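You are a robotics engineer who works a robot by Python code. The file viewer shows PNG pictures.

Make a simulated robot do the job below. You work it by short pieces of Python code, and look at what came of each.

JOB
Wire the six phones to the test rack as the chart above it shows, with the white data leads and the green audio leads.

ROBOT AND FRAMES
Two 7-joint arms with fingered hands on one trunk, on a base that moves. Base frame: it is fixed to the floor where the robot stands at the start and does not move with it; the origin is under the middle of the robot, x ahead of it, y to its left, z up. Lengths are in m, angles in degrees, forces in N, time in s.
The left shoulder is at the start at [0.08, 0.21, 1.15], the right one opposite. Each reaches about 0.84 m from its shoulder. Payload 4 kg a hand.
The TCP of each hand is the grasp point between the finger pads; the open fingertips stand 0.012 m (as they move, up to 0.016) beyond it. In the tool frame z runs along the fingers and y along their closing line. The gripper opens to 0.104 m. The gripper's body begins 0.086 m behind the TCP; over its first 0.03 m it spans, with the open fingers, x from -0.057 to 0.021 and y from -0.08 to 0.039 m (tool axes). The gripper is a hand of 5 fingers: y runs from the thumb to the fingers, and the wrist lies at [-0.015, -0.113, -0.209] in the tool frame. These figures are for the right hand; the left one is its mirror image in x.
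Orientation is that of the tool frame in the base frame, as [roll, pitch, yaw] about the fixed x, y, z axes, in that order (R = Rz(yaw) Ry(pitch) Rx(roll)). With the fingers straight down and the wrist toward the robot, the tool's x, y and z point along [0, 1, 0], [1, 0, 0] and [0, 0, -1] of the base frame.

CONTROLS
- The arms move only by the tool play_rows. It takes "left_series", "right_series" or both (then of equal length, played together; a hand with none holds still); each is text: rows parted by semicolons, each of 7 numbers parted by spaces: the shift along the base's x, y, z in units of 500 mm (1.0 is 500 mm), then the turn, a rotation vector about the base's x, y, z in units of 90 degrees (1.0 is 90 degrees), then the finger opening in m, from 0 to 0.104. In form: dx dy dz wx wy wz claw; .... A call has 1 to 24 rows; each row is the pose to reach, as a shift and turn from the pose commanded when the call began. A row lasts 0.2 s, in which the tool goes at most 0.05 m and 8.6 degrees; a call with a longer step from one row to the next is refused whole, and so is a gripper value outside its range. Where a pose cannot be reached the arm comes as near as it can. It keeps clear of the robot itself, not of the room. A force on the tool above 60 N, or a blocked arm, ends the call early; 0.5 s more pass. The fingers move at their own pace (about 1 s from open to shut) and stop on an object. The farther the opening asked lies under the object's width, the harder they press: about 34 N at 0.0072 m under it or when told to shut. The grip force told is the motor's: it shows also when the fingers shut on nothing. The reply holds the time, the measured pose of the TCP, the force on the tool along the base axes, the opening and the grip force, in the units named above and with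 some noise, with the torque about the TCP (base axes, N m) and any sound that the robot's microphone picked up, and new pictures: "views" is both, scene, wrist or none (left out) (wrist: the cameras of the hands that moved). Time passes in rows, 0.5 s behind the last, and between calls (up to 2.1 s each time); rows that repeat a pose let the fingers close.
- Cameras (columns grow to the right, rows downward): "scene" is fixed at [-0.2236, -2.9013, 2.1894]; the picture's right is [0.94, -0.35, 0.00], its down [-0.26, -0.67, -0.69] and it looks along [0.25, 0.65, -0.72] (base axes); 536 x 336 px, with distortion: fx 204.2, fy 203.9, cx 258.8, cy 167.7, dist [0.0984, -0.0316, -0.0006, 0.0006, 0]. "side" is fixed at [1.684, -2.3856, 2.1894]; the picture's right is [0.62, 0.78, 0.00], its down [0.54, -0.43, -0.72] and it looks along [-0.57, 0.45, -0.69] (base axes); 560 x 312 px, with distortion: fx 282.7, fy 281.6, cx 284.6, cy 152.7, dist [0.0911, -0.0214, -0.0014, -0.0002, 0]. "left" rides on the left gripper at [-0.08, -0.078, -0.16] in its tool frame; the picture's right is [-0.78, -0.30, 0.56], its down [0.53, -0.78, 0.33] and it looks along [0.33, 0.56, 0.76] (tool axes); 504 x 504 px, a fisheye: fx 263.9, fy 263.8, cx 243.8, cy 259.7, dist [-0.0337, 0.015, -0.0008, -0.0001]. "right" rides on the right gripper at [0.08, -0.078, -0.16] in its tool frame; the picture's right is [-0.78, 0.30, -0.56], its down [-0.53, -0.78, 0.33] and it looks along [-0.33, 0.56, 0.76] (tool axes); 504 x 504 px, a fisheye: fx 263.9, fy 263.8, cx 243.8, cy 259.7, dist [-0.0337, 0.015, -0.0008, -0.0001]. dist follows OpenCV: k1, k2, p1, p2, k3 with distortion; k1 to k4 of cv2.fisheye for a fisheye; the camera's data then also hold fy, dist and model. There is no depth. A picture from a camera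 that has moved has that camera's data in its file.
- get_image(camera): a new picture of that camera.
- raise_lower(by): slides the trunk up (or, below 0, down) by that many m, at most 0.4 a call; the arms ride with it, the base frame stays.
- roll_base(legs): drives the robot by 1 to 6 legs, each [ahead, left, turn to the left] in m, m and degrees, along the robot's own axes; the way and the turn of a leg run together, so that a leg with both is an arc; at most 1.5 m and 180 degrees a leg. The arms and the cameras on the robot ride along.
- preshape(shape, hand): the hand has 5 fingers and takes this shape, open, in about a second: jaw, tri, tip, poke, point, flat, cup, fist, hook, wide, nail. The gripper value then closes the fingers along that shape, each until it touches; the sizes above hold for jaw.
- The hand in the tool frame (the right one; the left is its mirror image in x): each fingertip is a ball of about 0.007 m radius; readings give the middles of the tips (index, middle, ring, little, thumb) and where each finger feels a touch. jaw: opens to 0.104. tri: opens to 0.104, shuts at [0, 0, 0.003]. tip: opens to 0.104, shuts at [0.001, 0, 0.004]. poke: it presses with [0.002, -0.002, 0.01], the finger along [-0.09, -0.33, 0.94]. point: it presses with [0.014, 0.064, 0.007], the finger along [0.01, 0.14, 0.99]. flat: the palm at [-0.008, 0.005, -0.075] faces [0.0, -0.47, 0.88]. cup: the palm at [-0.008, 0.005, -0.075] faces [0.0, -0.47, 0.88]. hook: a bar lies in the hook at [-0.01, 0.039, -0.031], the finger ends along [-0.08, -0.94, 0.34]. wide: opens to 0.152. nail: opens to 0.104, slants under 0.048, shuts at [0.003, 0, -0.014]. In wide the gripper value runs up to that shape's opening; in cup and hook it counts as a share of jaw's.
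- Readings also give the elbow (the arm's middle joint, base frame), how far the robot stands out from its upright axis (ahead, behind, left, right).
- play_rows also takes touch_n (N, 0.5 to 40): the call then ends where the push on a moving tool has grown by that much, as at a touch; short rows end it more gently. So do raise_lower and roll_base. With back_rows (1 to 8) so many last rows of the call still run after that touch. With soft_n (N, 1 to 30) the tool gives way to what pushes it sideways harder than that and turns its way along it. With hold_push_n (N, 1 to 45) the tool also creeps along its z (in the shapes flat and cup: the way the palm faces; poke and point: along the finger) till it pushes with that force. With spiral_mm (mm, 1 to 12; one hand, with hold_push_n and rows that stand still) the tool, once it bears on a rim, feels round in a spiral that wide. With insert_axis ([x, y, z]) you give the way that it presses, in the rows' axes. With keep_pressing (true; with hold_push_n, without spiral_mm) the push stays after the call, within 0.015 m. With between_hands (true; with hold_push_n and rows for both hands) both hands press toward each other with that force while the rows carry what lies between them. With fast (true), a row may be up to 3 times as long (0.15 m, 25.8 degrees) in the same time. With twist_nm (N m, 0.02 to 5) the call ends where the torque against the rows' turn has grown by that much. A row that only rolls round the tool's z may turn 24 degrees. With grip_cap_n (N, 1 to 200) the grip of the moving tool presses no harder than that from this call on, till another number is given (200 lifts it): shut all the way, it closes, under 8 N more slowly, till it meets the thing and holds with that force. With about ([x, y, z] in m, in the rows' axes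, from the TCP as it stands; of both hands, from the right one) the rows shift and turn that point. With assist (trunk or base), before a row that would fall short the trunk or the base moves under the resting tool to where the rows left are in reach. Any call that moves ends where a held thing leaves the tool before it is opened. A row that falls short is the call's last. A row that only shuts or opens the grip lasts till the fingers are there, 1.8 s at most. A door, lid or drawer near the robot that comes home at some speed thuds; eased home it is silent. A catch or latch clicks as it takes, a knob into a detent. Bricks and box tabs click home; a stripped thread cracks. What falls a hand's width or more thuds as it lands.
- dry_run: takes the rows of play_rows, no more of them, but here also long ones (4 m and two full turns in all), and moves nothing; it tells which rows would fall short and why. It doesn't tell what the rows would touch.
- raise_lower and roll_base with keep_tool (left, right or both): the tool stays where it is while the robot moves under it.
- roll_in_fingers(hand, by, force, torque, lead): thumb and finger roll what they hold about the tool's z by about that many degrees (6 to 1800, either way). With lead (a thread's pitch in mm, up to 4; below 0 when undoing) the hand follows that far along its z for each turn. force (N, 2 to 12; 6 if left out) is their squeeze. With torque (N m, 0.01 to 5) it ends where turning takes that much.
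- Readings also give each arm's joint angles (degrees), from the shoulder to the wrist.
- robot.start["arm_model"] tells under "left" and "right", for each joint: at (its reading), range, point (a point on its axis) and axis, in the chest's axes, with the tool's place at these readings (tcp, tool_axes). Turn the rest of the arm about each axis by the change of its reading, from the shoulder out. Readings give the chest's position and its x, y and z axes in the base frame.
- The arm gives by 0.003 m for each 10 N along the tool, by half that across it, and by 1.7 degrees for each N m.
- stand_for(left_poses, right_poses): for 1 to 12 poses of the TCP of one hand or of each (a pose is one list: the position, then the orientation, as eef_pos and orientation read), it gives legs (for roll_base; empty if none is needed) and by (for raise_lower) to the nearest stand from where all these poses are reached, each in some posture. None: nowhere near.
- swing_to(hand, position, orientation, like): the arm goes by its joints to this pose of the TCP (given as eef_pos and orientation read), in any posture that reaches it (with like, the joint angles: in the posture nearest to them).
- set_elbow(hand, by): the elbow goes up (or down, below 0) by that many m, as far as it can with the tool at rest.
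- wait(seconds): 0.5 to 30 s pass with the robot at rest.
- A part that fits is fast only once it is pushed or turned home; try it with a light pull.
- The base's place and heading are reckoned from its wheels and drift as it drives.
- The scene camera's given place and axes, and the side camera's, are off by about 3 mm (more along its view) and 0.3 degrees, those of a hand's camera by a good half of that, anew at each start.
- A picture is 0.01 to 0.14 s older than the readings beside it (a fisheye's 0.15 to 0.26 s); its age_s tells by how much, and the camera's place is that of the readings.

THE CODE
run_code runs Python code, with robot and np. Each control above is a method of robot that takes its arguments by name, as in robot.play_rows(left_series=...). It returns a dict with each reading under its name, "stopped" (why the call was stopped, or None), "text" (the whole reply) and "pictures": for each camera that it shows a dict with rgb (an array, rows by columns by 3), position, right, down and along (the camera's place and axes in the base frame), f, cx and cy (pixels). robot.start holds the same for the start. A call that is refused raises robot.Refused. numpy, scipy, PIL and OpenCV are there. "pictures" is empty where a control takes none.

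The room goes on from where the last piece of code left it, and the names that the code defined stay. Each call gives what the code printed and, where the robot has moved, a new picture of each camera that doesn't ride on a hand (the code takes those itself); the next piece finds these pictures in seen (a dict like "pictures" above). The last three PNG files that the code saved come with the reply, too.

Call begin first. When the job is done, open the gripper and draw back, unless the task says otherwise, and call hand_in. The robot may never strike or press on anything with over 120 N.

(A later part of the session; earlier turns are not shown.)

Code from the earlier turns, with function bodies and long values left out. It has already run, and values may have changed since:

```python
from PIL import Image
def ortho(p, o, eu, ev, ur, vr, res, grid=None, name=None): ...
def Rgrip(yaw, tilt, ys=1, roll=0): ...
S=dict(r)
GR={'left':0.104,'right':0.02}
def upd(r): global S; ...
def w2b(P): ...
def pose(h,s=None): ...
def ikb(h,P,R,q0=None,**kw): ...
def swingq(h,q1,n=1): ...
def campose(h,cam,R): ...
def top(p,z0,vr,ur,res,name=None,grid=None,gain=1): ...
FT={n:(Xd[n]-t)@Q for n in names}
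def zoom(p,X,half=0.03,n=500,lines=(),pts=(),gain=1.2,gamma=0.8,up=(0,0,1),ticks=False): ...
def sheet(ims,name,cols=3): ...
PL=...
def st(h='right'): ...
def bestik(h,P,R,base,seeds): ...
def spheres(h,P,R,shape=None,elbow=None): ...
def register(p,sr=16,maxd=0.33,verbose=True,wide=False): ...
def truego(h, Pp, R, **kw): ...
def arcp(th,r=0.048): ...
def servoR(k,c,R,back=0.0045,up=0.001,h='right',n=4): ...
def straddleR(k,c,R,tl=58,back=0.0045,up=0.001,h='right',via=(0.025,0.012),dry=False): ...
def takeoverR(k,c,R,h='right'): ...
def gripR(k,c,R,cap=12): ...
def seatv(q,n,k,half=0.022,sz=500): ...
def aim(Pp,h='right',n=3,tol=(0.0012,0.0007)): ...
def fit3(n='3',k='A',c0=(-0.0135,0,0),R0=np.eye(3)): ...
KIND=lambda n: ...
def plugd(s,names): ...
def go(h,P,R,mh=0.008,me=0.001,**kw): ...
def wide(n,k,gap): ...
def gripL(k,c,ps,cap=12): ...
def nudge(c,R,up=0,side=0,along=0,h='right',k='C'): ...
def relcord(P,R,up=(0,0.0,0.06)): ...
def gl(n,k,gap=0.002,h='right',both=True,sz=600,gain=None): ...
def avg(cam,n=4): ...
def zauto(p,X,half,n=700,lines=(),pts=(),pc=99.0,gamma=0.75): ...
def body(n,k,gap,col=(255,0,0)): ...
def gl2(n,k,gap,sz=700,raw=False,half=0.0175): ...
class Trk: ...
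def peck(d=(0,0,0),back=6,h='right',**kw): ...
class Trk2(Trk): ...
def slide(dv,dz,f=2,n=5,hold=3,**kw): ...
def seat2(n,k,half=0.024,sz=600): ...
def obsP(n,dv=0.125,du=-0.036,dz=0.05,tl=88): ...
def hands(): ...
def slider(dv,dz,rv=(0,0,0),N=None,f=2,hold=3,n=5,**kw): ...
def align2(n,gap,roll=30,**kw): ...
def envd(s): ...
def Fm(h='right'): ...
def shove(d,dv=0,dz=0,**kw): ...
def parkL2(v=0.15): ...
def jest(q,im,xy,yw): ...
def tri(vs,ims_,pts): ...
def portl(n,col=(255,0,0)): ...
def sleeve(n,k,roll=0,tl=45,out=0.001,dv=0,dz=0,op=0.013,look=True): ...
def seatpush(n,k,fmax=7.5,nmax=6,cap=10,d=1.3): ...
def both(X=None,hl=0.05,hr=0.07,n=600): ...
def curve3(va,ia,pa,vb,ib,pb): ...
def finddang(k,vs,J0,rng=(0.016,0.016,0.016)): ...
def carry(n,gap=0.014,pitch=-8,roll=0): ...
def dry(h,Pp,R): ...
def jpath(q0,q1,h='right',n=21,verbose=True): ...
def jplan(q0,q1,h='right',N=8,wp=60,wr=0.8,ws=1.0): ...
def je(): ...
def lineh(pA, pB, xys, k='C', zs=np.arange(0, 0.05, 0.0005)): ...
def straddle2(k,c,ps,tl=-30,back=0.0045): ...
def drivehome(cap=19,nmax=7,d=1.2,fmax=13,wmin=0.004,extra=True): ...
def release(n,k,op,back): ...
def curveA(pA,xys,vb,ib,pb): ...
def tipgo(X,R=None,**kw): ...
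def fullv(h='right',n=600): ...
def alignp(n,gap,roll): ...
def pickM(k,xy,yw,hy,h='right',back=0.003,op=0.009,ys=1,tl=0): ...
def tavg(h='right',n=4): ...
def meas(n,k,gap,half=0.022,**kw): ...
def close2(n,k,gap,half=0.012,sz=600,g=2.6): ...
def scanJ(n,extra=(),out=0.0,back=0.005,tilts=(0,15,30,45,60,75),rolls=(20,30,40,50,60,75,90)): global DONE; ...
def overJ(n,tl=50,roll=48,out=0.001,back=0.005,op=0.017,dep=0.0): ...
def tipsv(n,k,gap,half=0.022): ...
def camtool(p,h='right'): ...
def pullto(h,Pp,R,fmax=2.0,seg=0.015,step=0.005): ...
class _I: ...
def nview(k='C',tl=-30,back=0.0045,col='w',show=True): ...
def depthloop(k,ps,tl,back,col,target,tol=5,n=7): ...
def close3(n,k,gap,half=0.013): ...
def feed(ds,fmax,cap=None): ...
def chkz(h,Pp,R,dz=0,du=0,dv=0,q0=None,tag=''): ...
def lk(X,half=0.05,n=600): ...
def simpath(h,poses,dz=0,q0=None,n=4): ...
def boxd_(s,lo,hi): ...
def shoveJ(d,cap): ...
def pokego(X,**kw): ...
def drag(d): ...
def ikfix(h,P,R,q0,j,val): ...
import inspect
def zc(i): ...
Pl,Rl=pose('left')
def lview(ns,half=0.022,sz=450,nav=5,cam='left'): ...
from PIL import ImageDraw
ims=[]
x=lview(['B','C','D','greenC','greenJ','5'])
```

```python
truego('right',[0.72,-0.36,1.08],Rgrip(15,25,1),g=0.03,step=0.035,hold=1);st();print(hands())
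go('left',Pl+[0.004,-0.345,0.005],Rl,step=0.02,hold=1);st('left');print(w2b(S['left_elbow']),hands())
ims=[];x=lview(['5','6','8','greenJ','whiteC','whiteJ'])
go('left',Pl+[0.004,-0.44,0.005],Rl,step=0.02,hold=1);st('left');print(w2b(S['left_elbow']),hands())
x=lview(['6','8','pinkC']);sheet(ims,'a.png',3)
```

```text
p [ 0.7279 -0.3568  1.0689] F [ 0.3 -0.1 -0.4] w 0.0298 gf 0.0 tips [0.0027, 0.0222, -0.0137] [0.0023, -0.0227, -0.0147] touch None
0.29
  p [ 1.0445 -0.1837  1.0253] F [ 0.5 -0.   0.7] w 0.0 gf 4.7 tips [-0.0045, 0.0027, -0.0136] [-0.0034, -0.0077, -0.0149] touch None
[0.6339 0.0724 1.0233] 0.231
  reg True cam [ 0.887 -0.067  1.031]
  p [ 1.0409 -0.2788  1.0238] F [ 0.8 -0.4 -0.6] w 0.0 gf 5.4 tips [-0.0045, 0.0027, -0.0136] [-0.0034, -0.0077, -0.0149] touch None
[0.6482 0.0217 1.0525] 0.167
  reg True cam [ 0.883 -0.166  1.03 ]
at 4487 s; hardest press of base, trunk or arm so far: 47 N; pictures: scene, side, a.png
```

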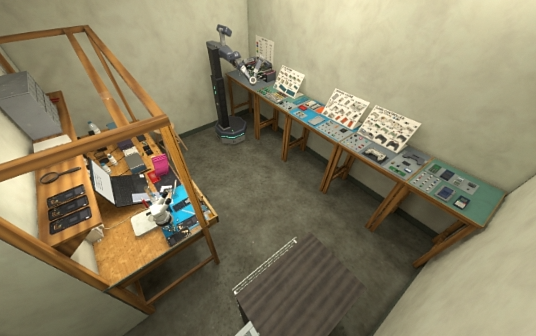

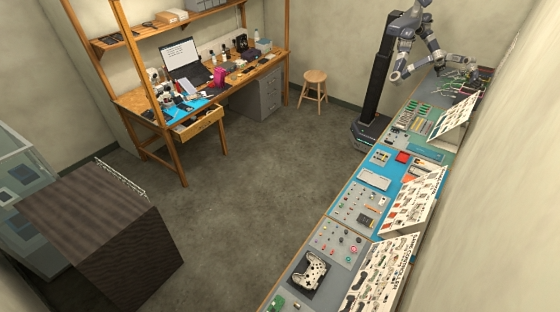

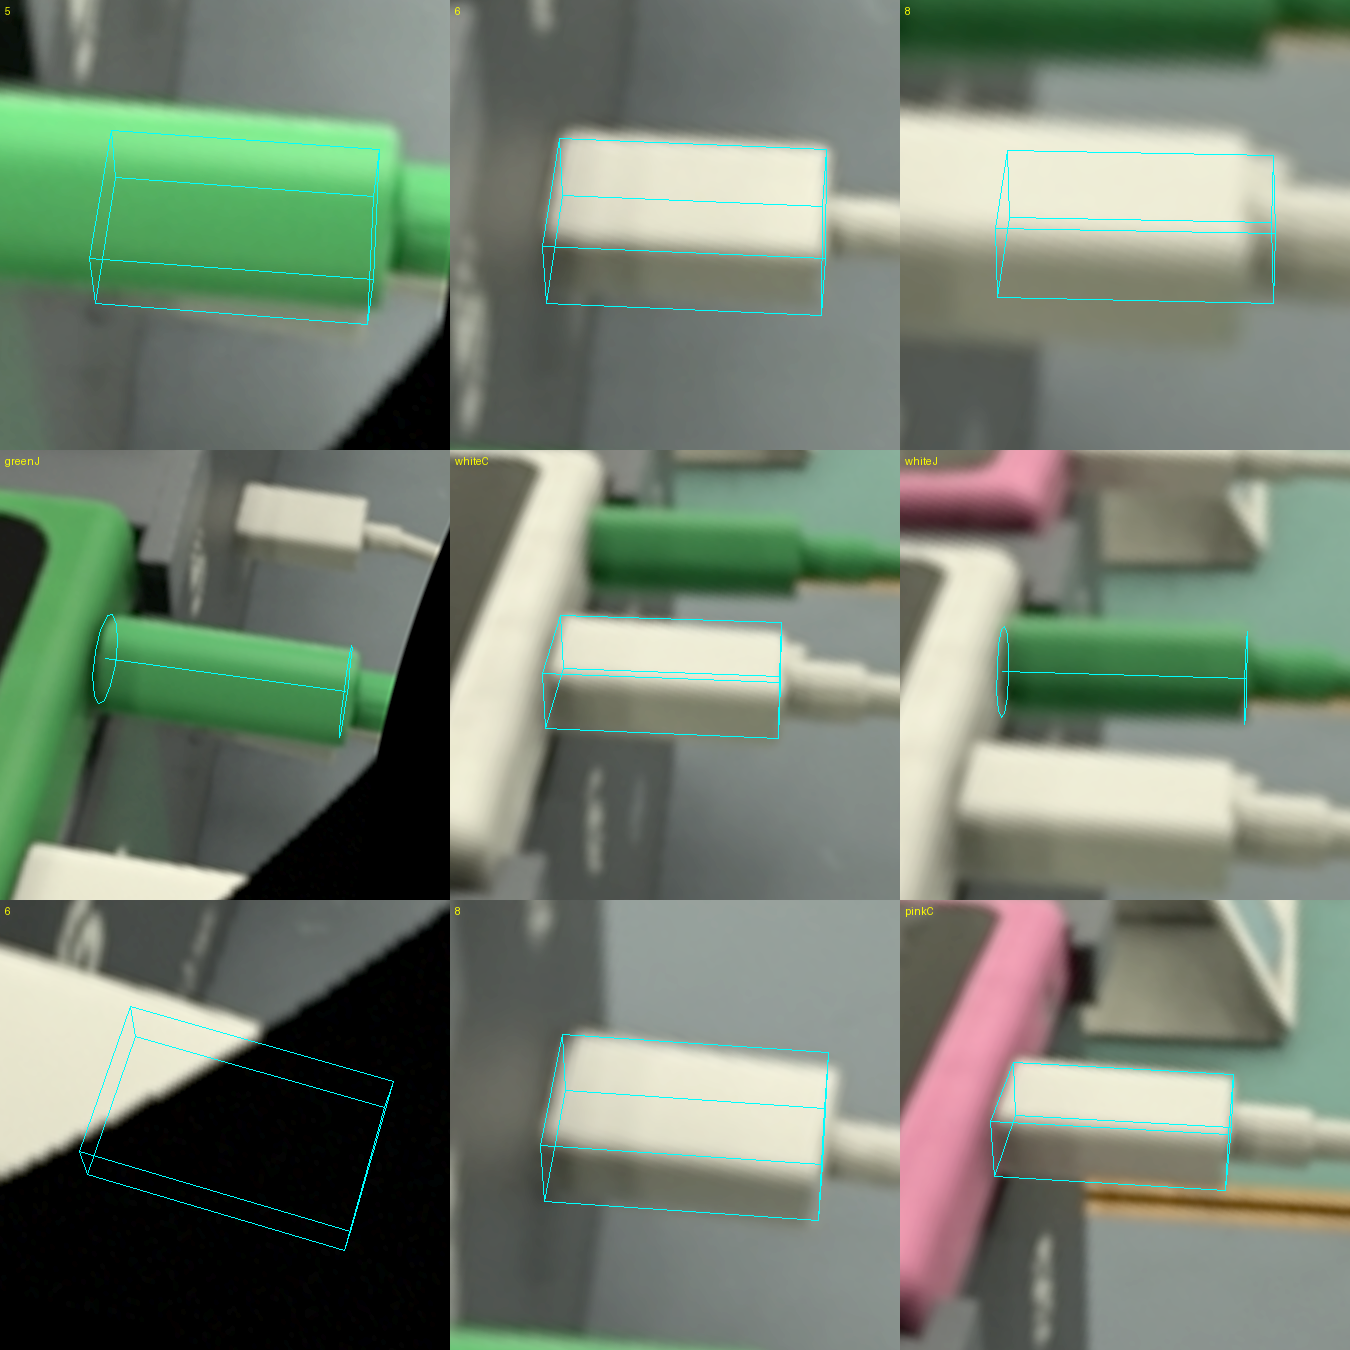

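```python
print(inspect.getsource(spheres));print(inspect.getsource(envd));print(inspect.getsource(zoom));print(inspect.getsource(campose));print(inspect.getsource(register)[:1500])
xr=avg('right',3);print(xr['ok'],xr['position'])
ims=[zauto(xr,np.array([0.84,-0.2,0.9]),0.2,900)];sheet(ims,'a.png',1)
```

```text
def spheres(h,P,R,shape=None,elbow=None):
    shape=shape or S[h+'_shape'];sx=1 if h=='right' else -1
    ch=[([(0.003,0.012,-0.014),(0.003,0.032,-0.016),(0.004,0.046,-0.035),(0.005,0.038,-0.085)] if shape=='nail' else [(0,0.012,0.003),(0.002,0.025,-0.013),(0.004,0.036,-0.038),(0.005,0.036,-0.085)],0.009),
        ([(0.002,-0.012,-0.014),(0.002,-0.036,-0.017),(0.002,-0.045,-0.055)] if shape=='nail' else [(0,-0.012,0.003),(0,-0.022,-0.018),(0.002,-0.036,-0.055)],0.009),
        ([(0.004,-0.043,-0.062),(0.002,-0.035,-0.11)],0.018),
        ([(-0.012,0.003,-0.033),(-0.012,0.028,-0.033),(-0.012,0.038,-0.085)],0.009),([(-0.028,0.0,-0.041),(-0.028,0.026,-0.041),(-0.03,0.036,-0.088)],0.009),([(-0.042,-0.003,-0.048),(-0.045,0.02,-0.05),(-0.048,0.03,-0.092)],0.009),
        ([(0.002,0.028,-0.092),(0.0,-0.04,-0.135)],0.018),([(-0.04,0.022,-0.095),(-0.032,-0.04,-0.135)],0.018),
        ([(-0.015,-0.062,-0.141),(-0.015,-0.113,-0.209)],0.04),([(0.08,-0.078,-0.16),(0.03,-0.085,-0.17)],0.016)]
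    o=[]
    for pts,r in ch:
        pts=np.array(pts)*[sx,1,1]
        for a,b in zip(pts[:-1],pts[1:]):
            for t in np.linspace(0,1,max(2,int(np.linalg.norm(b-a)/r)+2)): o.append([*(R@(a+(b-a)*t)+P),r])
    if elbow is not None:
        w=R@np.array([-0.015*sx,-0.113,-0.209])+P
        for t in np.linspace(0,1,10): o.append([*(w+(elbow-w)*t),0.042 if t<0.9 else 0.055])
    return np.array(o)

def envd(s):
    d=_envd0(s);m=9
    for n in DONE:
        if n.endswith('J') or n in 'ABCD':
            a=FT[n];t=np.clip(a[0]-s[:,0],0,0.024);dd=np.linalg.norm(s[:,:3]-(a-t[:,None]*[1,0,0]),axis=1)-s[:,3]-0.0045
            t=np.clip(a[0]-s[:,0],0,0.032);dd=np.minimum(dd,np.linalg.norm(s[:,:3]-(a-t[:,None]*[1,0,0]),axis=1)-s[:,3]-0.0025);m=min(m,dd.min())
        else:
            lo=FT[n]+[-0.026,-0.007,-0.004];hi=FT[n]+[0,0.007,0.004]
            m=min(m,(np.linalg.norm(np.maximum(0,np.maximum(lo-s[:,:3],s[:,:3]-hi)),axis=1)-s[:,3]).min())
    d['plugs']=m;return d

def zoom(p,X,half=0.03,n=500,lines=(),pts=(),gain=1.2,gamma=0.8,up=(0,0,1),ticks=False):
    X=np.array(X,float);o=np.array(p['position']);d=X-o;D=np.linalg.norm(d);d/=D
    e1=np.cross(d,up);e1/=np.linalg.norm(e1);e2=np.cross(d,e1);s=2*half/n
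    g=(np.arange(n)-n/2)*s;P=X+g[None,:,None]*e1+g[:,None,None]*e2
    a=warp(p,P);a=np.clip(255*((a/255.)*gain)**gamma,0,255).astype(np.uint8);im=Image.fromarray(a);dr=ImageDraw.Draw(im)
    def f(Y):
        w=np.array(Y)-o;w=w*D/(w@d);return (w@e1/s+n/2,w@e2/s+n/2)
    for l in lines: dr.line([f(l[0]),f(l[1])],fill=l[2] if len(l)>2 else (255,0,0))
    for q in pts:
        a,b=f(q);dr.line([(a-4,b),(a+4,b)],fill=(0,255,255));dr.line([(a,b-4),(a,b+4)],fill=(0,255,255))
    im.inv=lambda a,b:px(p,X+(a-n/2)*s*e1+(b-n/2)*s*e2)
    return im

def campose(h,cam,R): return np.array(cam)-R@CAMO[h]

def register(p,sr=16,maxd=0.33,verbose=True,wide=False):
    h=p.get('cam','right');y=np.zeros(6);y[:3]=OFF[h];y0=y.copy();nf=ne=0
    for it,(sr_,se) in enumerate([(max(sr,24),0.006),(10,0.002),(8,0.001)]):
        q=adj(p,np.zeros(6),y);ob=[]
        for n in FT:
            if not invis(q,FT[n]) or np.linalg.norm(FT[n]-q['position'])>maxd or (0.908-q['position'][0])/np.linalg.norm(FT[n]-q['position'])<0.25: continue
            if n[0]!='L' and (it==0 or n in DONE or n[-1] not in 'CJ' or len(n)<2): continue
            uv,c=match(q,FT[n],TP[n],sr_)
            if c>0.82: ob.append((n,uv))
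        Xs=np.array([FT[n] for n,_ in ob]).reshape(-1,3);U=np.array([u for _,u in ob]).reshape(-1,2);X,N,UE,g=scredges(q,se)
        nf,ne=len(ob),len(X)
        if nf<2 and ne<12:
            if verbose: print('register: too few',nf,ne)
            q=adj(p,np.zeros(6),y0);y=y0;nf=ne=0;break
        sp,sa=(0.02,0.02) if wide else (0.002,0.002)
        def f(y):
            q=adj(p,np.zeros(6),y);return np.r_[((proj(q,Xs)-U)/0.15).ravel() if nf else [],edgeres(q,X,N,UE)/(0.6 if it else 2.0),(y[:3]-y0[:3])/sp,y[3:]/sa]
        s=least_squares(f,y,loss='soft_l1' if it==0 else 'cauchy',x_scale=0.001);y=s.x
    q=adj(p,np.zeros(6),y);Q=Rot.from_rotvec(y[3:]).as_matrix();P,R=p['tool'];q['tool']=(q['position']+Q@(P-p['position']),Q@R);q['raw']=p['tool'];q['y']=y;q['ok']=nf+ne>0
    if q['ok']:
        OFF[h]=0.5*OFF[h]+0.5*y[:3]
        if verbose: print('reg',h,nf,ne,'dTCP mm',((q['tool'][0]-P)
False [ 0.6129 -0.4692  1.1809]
at 4488 s; hardest press of base, trunk or arm so far: 47 N; pictures: scene, side, a.png
```

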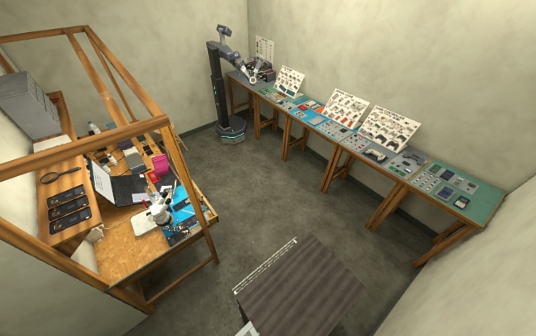

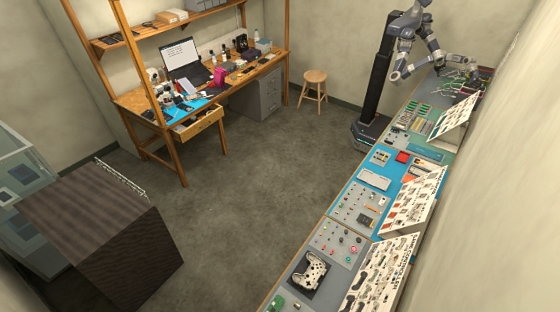

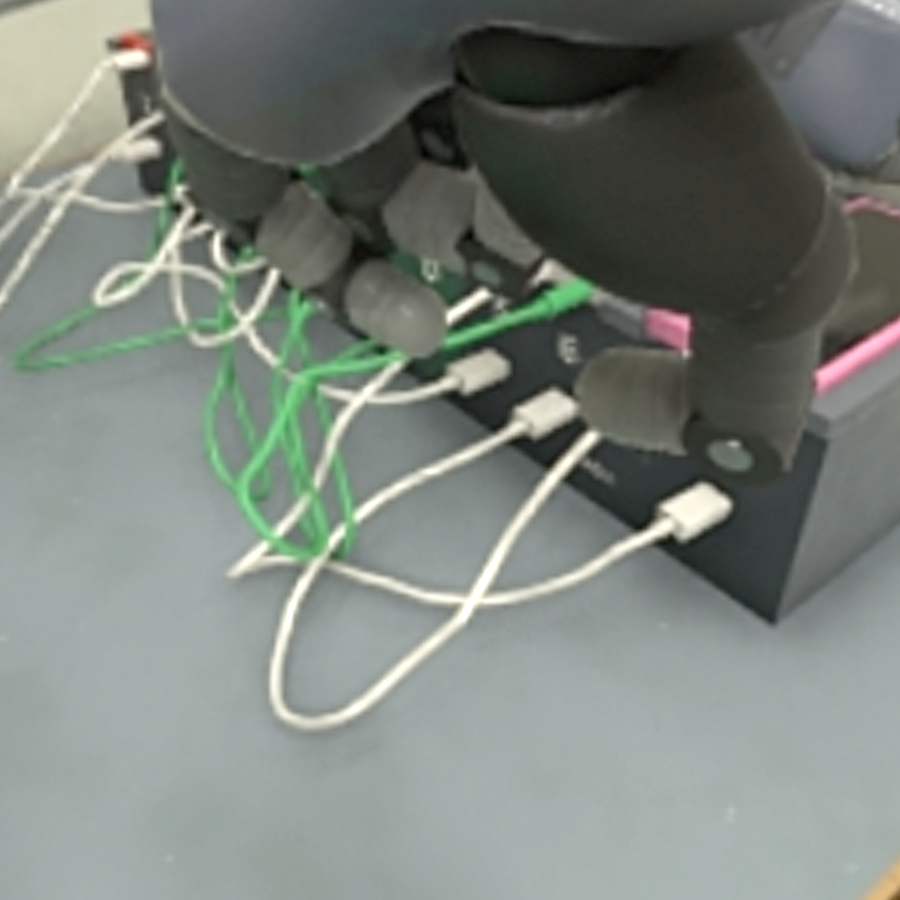

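```python
r=upd(robot.preshape(shape='flat',hand='right'));print(S['right_shape'],S['right_fingertips'],S['right_grip_width'],GR)
print(S['right_joint angles'],S['left_joint angles'])
for h in ('right','left'): print([j['range'] for j in robot.start['arm_model'][h]['joints']] if 'joints' in robot.start['arm_model'][h] else robot.start['arm_model'][h].keys())
xr=avg('right',2);xl=avg('left',2)
ims=[Image.fromarray(xr['rgb']).resize((800,800),Image.LANCZOS),Image.fromarray(xl['rgb']).resize((800,800),Image.LANCZOS)];sheet(ims,'a.png',2)
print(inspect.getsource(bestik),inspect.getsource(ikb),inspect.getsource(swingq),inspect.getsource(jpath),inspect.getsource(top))
```

```text
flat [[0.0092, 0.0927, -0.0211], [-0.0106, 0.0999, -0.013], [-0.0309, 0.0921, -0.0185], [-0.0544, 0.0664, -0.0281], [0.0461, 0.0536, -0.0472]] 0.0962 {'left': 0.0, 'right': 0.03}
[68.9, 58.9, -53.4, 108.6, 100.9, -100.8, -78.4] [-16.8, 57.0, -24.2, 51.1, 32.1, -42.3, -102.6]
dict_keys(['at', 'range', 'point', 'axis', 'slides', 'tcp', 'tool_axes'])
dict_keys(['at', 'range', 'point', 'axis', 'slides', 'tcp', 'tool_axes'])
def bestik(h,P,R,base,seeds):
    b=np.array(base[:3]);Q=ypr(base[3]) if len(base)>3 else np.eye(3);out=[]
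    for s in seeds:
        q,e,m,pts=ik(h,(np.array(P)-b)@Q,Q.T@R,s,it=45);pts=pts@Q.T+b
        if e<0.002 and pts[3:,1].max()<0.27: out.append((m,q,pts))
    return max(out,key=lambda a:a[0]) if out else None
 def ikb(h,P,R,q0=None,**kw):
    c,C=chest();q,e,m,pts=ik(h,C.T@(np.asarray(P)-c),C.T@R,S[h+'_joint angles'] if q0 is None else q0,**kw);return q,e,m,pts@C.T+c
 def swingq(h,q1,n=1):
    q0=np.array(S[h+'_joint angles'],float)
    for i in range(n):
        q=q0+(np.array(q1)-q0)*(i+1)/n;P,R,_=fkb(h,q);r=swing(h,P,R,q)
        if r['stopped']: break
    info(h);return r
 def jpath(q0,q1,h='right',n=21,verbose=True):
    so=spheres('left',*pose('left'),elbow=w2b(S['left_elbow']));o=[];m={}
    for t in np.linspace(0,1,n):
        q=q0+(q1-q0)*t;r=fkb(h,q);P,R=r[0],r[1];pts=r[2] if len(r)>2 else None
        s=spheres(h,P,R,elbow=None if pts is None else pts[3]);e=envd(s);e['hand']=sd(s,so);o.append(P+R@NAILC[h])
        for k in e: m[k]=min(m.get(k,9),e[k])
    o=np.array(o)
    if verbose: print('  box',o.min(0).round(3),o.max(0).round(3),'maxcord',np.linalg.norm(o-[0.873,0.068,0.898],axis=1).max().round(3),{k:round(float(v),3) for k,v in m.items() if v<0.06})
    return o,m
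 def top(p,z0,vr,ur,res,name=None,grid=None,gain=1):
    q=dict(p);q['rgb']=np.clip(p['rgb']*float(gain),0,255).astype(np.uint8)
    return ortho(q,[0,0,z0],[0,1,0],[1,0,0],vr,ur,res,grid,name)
at 4490 s; hardest press of base, trunk or arm so far: 47 N; pictures: scene, side, a.png
```

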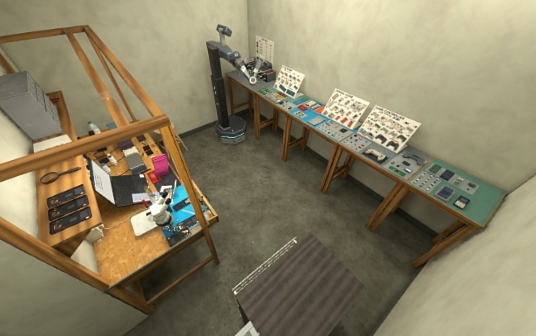

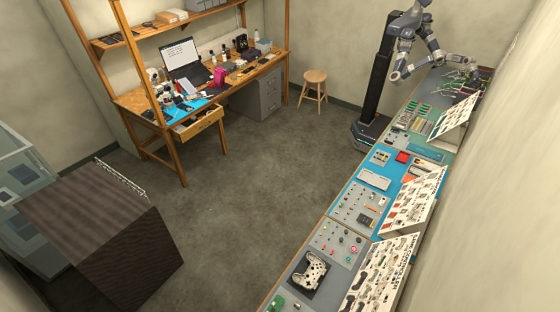

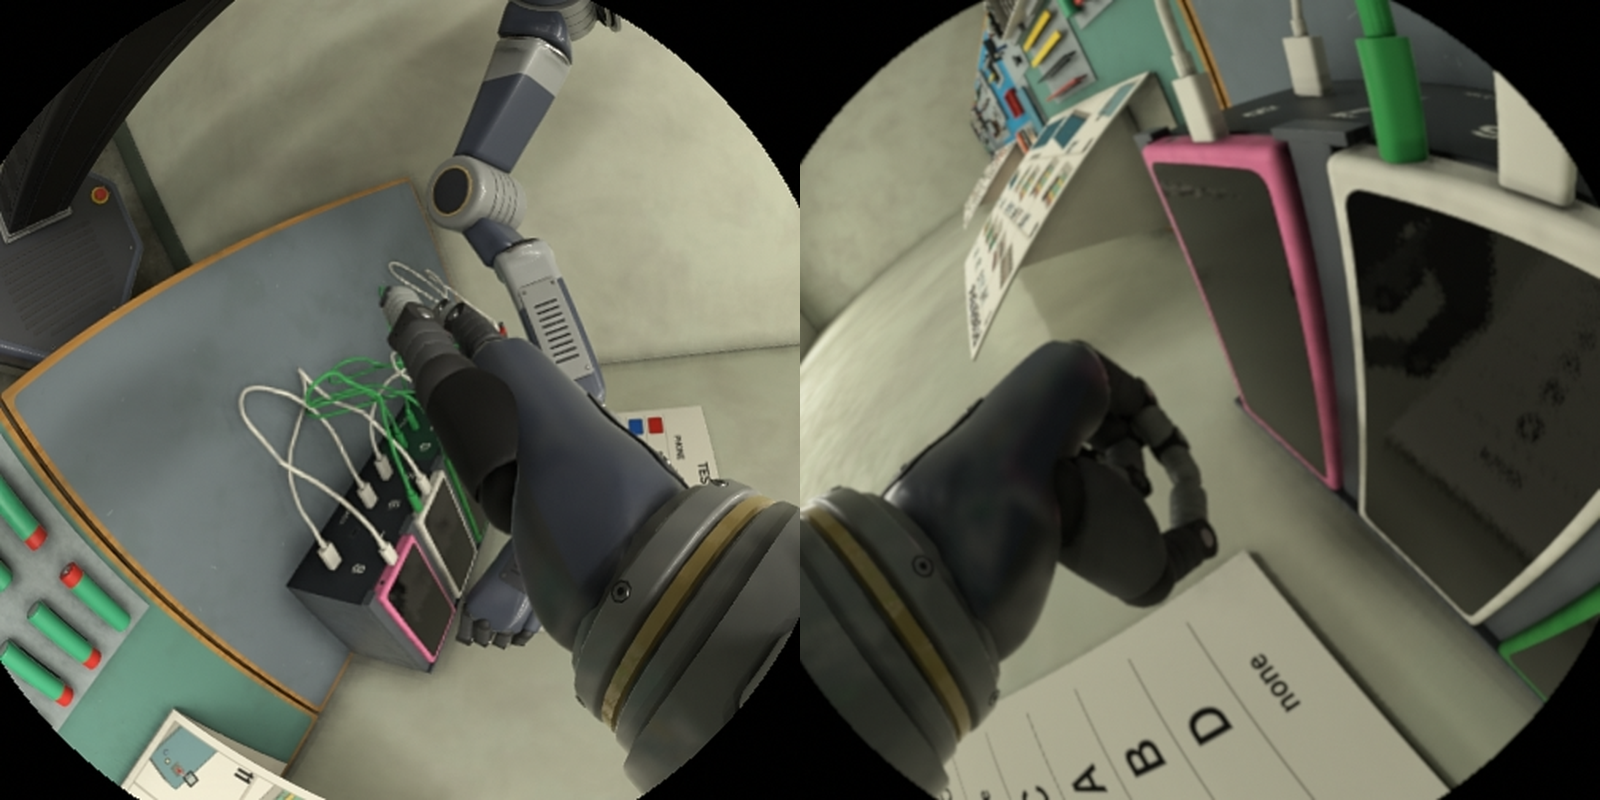

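```python
GR['right']=0.104
_sph0=spheres
FLT=np.array(S['right_fingertips'])
def spheres(h,P,R,shape=None,elbow=None):
    shape=shape or S[h+'_shape']
    if shape!='flat': return _sph0(h,P,R,shape,elbow)
    sx=1 if h=='right' else -1
    ch=[([FLT[0],(0.006,0.066,-0.052),(0.005,0.036,-0.085)],0.009),([FLT[1],(-0.011,0.068,-0.049),(-0.012,0.036,-0.085)],0.009),([FLT[2],(-0.03,0.064,-0.052),(-0.03,0.034,-0.088)],0.009),([FLT[3],(-0.05,0.048,-0.06),(-0.046,0.028,-0.092)],0.009),
        ([FLT[4],(0.04,0.03,-0.07)],0.010),([(0.036,0.02,-0.08),(0.012,-0.025,-0.115)],0.018),
        ([(0.002,0.028,-0.092),(0.0,-0.04,-0.135)],0.018),([(-0.04,0.022,-0.095),(-0.032,-0.04,-0.135)],0.018),
        ([(-0.015,-0.062,-0.141),(-0.015,-0.113,-0.209)],0.04),([(0.08,-0.078,-0.16),(0.03,-0.085,-0.17)],0.016)]
    o=[]
    for pts,r in ch:
        pts=np.array(pts)*[sx,1,1]
        for a,b in zip(pts[:-1],pts[1:]):
            for t in np.linspace(0,1,max(2,int(np.linalg.norm(b-a)/r)+2)): o.append([*(R@(a+(b-a)*t)+P),r])
    if elbow is not None:
        w=R@np.array([-0.015*sx,-0.113,-0.209])+P
        for t in np.linspace(0,1,10): o.append([*(w+(elbow-w)*t),0.042 if t<0.9 else 0.055])
    return np.array(o)
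P,R=pose('right')
simpath('right',[(np.array([0.70,-0.52,1.10]),Rgrip(0,35,1))])
Rt=Rgrip(-12,25,-1)
ps=[(pose('left')[0]+[-0.04,0,0.05],Rgrip(-12,55,-1))]+[(campose('left',[0.79,v,1.18],Rt),Rt) for v in (-0.24,-0.31,-0.17,-0.05,0.1,0.17)]
q=simpath('left',ps)
```

```text
[ 0.7  -0.52  1.1 ] e 0.0 m 13 [  94.   63.  -51.  100.  109. -101.  -96.] elb [ 0.37 -0.59  1.08] {}
[ 1.001 -0.28   1.073] e 0.0 m 51 [ -7.  63. -40.  59.  50. -50. -80.] elb [0.68 0.06 1.08] {'wall': 0.028}
[ 0.911 -0.345  1.069] e 0.0 m 42 [-18.  78. -46.  44.  64. -68. -60.] elb [0.7  0.01 1.15] {}
[ 0.911 -0.415  1.069] e 0.0 m 19 [-33.  85. -39.  21.  60. -62. -67.] elb [ 0.67 -0.07  1.19] {}
[ 0.911 -0.275  1.069] e 0.0 m 32 [ -4.  76. -52.  58.  71. -71. -58.] elb [0.71 0.08 1.14] {}
[ 0.911 -0.155  1.069] e 0.0 m 43 [ 18.  76. -61.  72.  84. -72. -62.] elb [0.69 0.19 1.15] {}
[ 0.911 -0.005  1.069] e 0.0 m 37 [ 39.  76. -63.  76.  96. -78. -77.] elb [0.63 0.28 1.15] {'wall': 0.004}
[0.911 0.065 1.069] e 0.0 m 33 [ 47.  76. -63.  73. 101. -82. -86.] elb [0.61 0.31 1.15] {'wall': -0.023}
at 4490 s; hardest press of base, trunk or arm so far: 47 N; pictures: none, as the robot has not moved
```

```python
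go('right',[0.72,-0.50,1.10],Rgrip(0,40,1),step=0.035,hold=1);print(S['right_joint angles'],hands())
go('left',*ps[0],step=0.03)
TV={}
for v in (-0.24,-0.30,-0.17):
    go('left',campose('left',[0.79,v,1.18],Rt),Rt,step=0.03,hold=2);x=avg('left',3);TV[v]=x;print(v,x['ok'],x['position'].round(3),hands(),w2b(S['left_elbow']).round(2))
ims=[]
for v in (-0.30,-0.17):
    ims.append(top(TV[v],0.90,(0.0,-0.38),(0.66,0.94),0.0004,grid=0.02,gain=1.5))
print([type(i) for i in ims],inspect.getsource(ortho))
```

```text
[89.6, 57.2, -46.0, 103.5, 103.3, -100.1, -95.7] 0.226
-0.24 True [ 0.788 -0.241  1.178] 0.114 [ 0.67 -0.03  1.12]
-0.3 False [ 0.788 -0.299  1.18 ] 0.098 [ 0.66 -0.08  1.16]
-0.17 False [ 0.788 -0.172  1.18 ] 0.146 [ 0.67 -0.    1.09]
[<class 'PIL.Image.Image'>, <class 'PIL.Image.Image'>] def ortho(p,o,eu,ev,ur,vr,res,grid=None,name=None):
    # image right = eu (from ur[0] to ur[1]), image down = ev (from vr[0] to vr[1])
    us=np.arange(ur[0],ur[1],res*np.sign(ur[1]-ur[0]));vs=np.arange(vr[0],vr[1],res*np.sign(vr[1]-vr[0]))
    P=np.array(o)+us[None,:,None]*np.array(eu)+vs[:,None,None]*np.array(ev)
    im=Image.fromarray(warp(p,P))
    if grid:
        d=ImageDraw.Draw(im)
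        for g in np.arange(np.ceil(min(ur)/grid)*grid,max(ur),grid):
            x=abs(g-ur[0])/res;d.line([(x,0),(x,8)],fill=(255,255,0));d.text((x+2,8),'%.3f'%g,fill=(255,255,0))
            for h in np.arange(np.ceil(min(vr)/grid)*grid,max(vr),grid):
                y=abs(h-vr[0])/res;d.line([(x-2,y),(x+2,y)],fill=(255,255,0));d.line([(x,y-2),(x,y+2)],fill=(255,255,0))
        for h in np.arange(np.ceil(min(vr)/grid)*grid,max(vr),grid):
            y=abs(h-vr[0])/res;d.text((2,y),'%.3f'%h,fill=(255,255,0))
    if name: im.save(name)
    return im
at 4499 s; hardest press of base, trunk or arm so far: 47 N; pictures: scene, side
```

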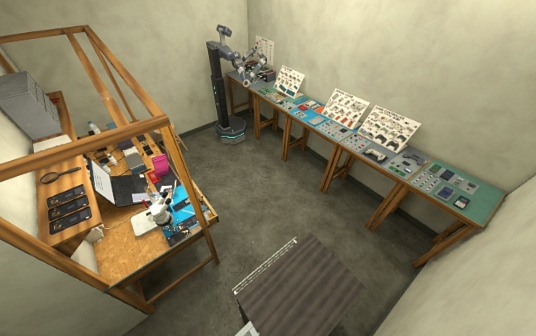

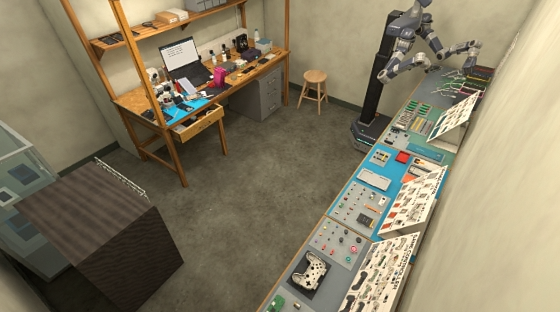

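```python
ims=[]
for v in (-0.30,-0.17):
    ims.append(top(TV[v],0.90,(-0.02,-0.38),(0.94,0.66),0.0004,grid=0.02,gain=1.3))
sheet(ims,'a.png',1)
```

```text
at 4499 s; hardest press of base, trunk or arm so far: 47 N; pictures: a.png
```

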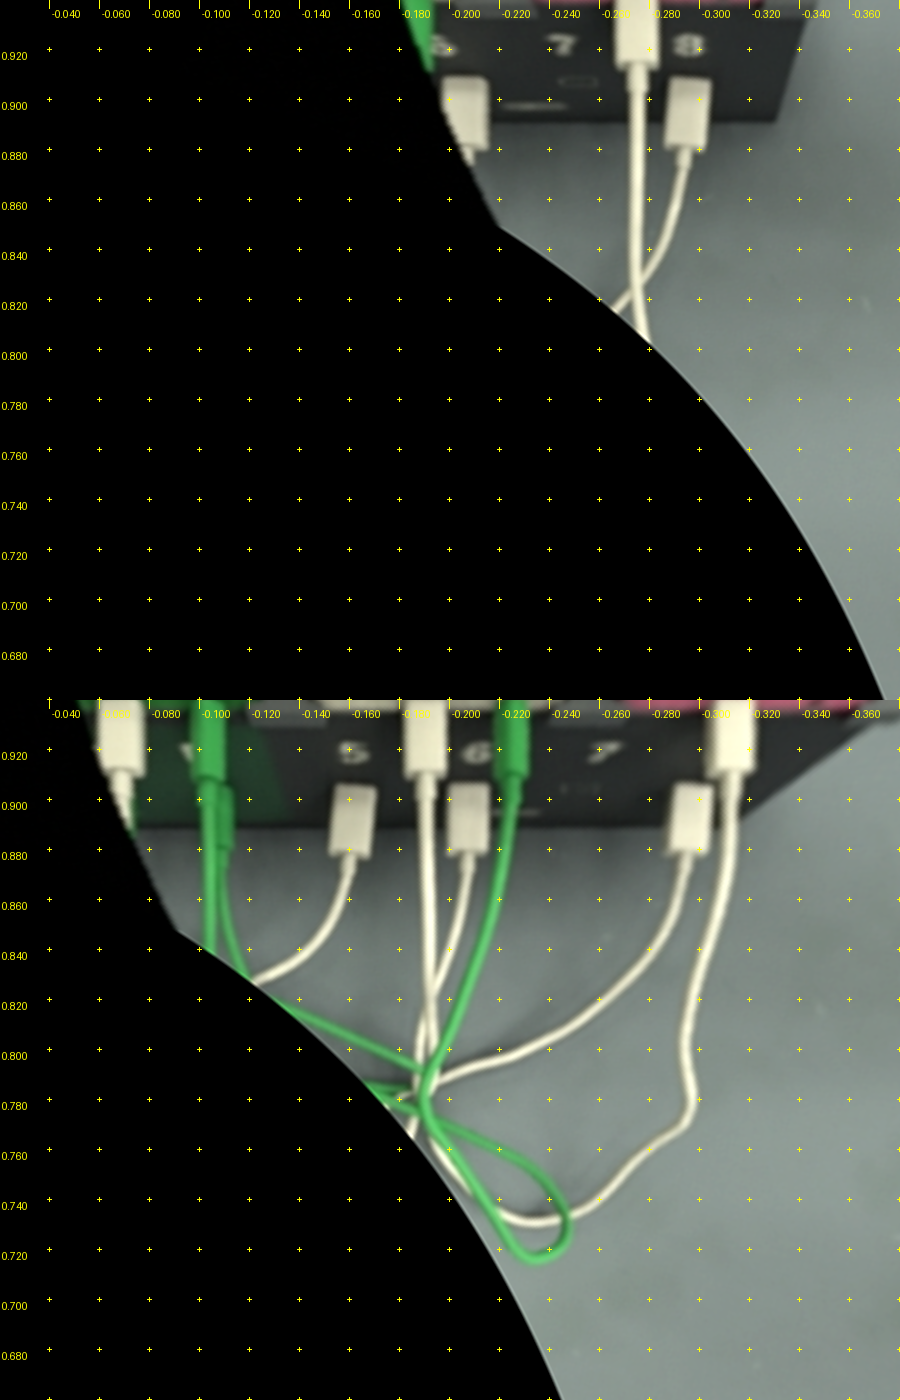

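```python
Rt2=Rgrip(-12,18,-1)
vs_=(-0.165,-0.08,0.03,0.11,0.16)
q=simpath('left',[(campose('left',[0.68,v,1.16],Rt2),Rt2) for v in vs_])
for v in vs_[:3]:
    go('left',campose('left',[0.68,v,1.16],Rt2),Rt2,step=0.03,hold=2);x=avg('left',3);TV[(2,v)]=x;print(v,x['ok'],x['position'].round(3),hands(),w2b(S['left_elbow']).round(2))
ims=[]
for v in (-0.165,-0.08):
    ims.append(top(TV[(2,v)],0.90,(0.02,-0.34),(0.96,0.68),0.0004,grid=0.02,gain=1.3))
sheet(ims,'a.png',1)
```

```text
[ 0.787 -0.267  1.033] e 0.0 m 34 [  6.  72. -68.  85.  74. -69. -35.] elb [0.7  0.13 1.13] {}
[ 0.787 -0.182  1.033] e 0.0 m 46 [ 22.  73. -72.  95.  81. -69. -40.] elb [0.67 0.21 1.13] {}
[ 0.787 -0.072  1.033] e 0.0 m 43 [ 43.  72. -73. 102.  92. -72. -53.] elb [0.62 0.29 1.13] {'wall': -0.008}
[0.787 0.008 1.033] e 0.0 m 38 [ 56.  72. -73. 102.  99. -77. -65.] elb [0.56 0.33 1.13] {'wall': -0.048}
[0.787 0.058 1.033] e 0.0 m 35 [ 63.  72. -73. 100. 103. -80. -73.] elb [0.53 0.35 1.13] {'wall': -0.064}
-0.165 False [ 0.677 -0.162  1.159] 0.086 [0.62 0.01 1.02]
-0.08 True [ 0.678 -0.079  1.159] 0.165 [0.61 0.05 1.  ]
0.03 False [0.68  0.031 1.16 ] 0.273 [0.6  0.13 0.99]
at 4506 s; hardest press of base, trunk or arm so far: 47 N; pictures: scene, side, a.png
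```

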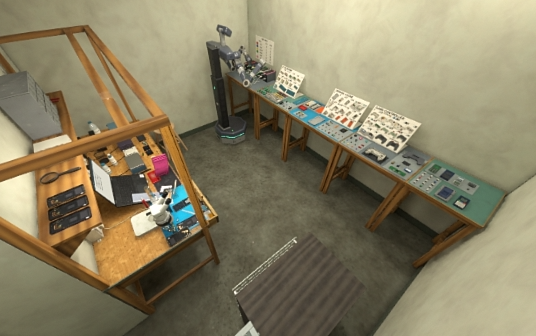

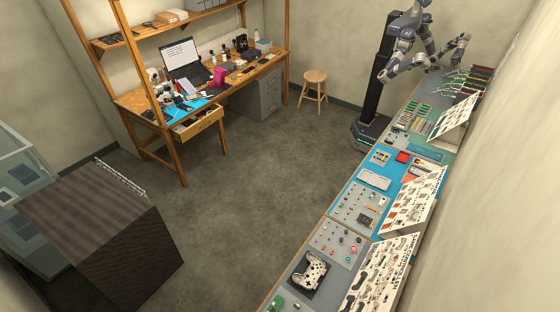

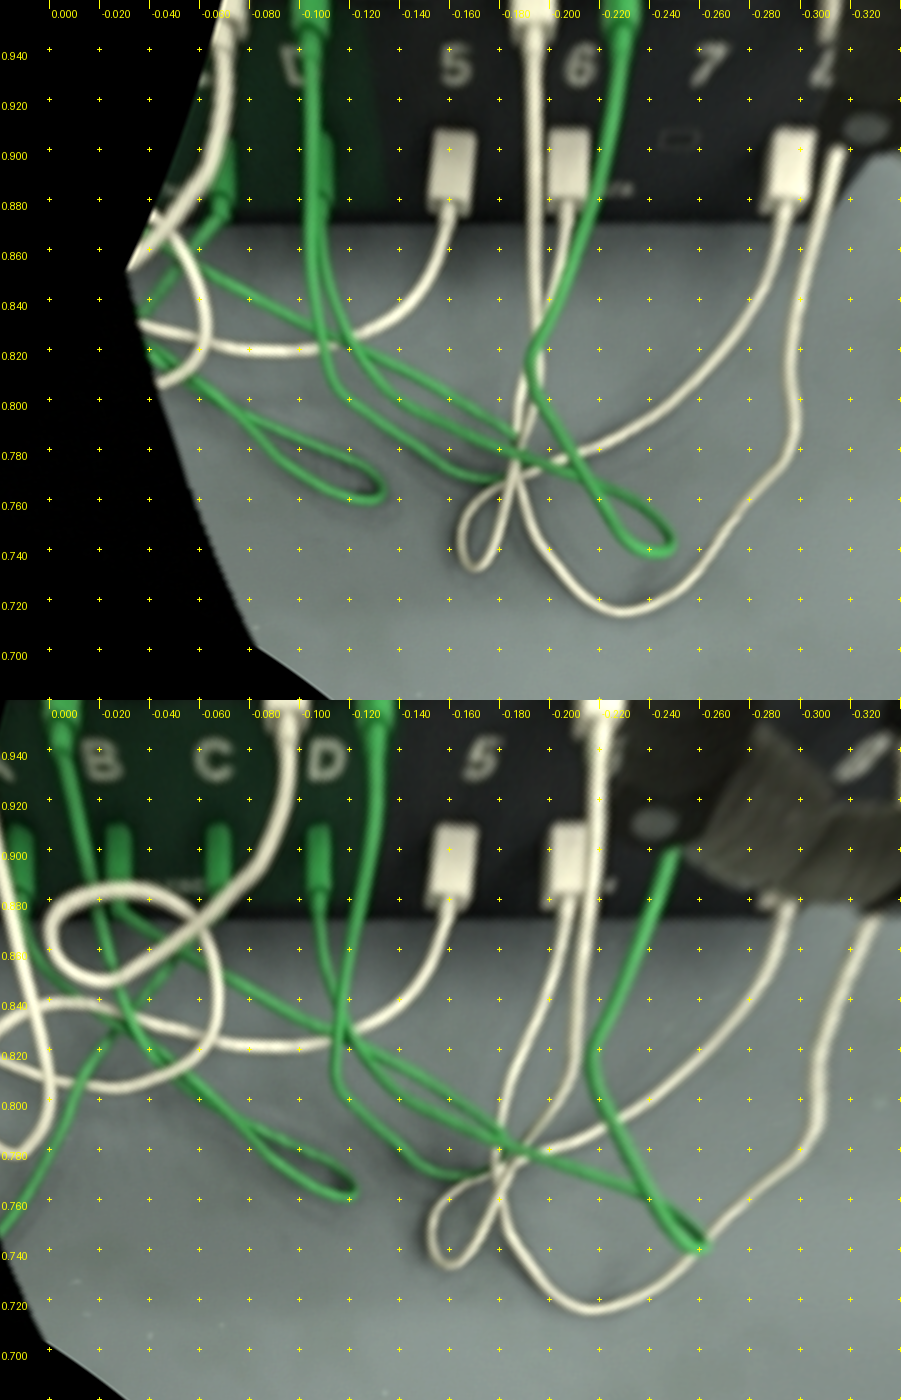

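```python
for v in (0.11,0.165):
    go('left',campose('left',[0.68,v,1.16],Rt2),Rt2,step=0.03,hold=2);x=avg('left',3);TV[(2,v)]=x;print(v,x['ok'],x['position'].round(3),hands(),w2b(S['left_elbow']).round(2))
ims=[]
for v in (0.11,0.165):
    ims.append(top(TV[(2,v)],0.90,(0.26,-0.10),(0.96,0.68),0.0004,grid=0.02,gain=1.3))
sheet(ims,'a.png',1)
```

```text
0.11 False [0.678 0.111 1.16 ] 0.351 [0.58 0.2  1.  ]
  elbow -> [0.59 0.19 1.  ]
  elbow -> [0.57 0.21 1.  ]
  elbow -> [0.57 0.21 1.  ]
0.165 False [0.681 0.166 1.16 ] 0.405 [0.57 0.22 1.01]
at 4513 s; hardest press of base, trunk or arm so far: 47 N; pictures: scene, side, a.png
```

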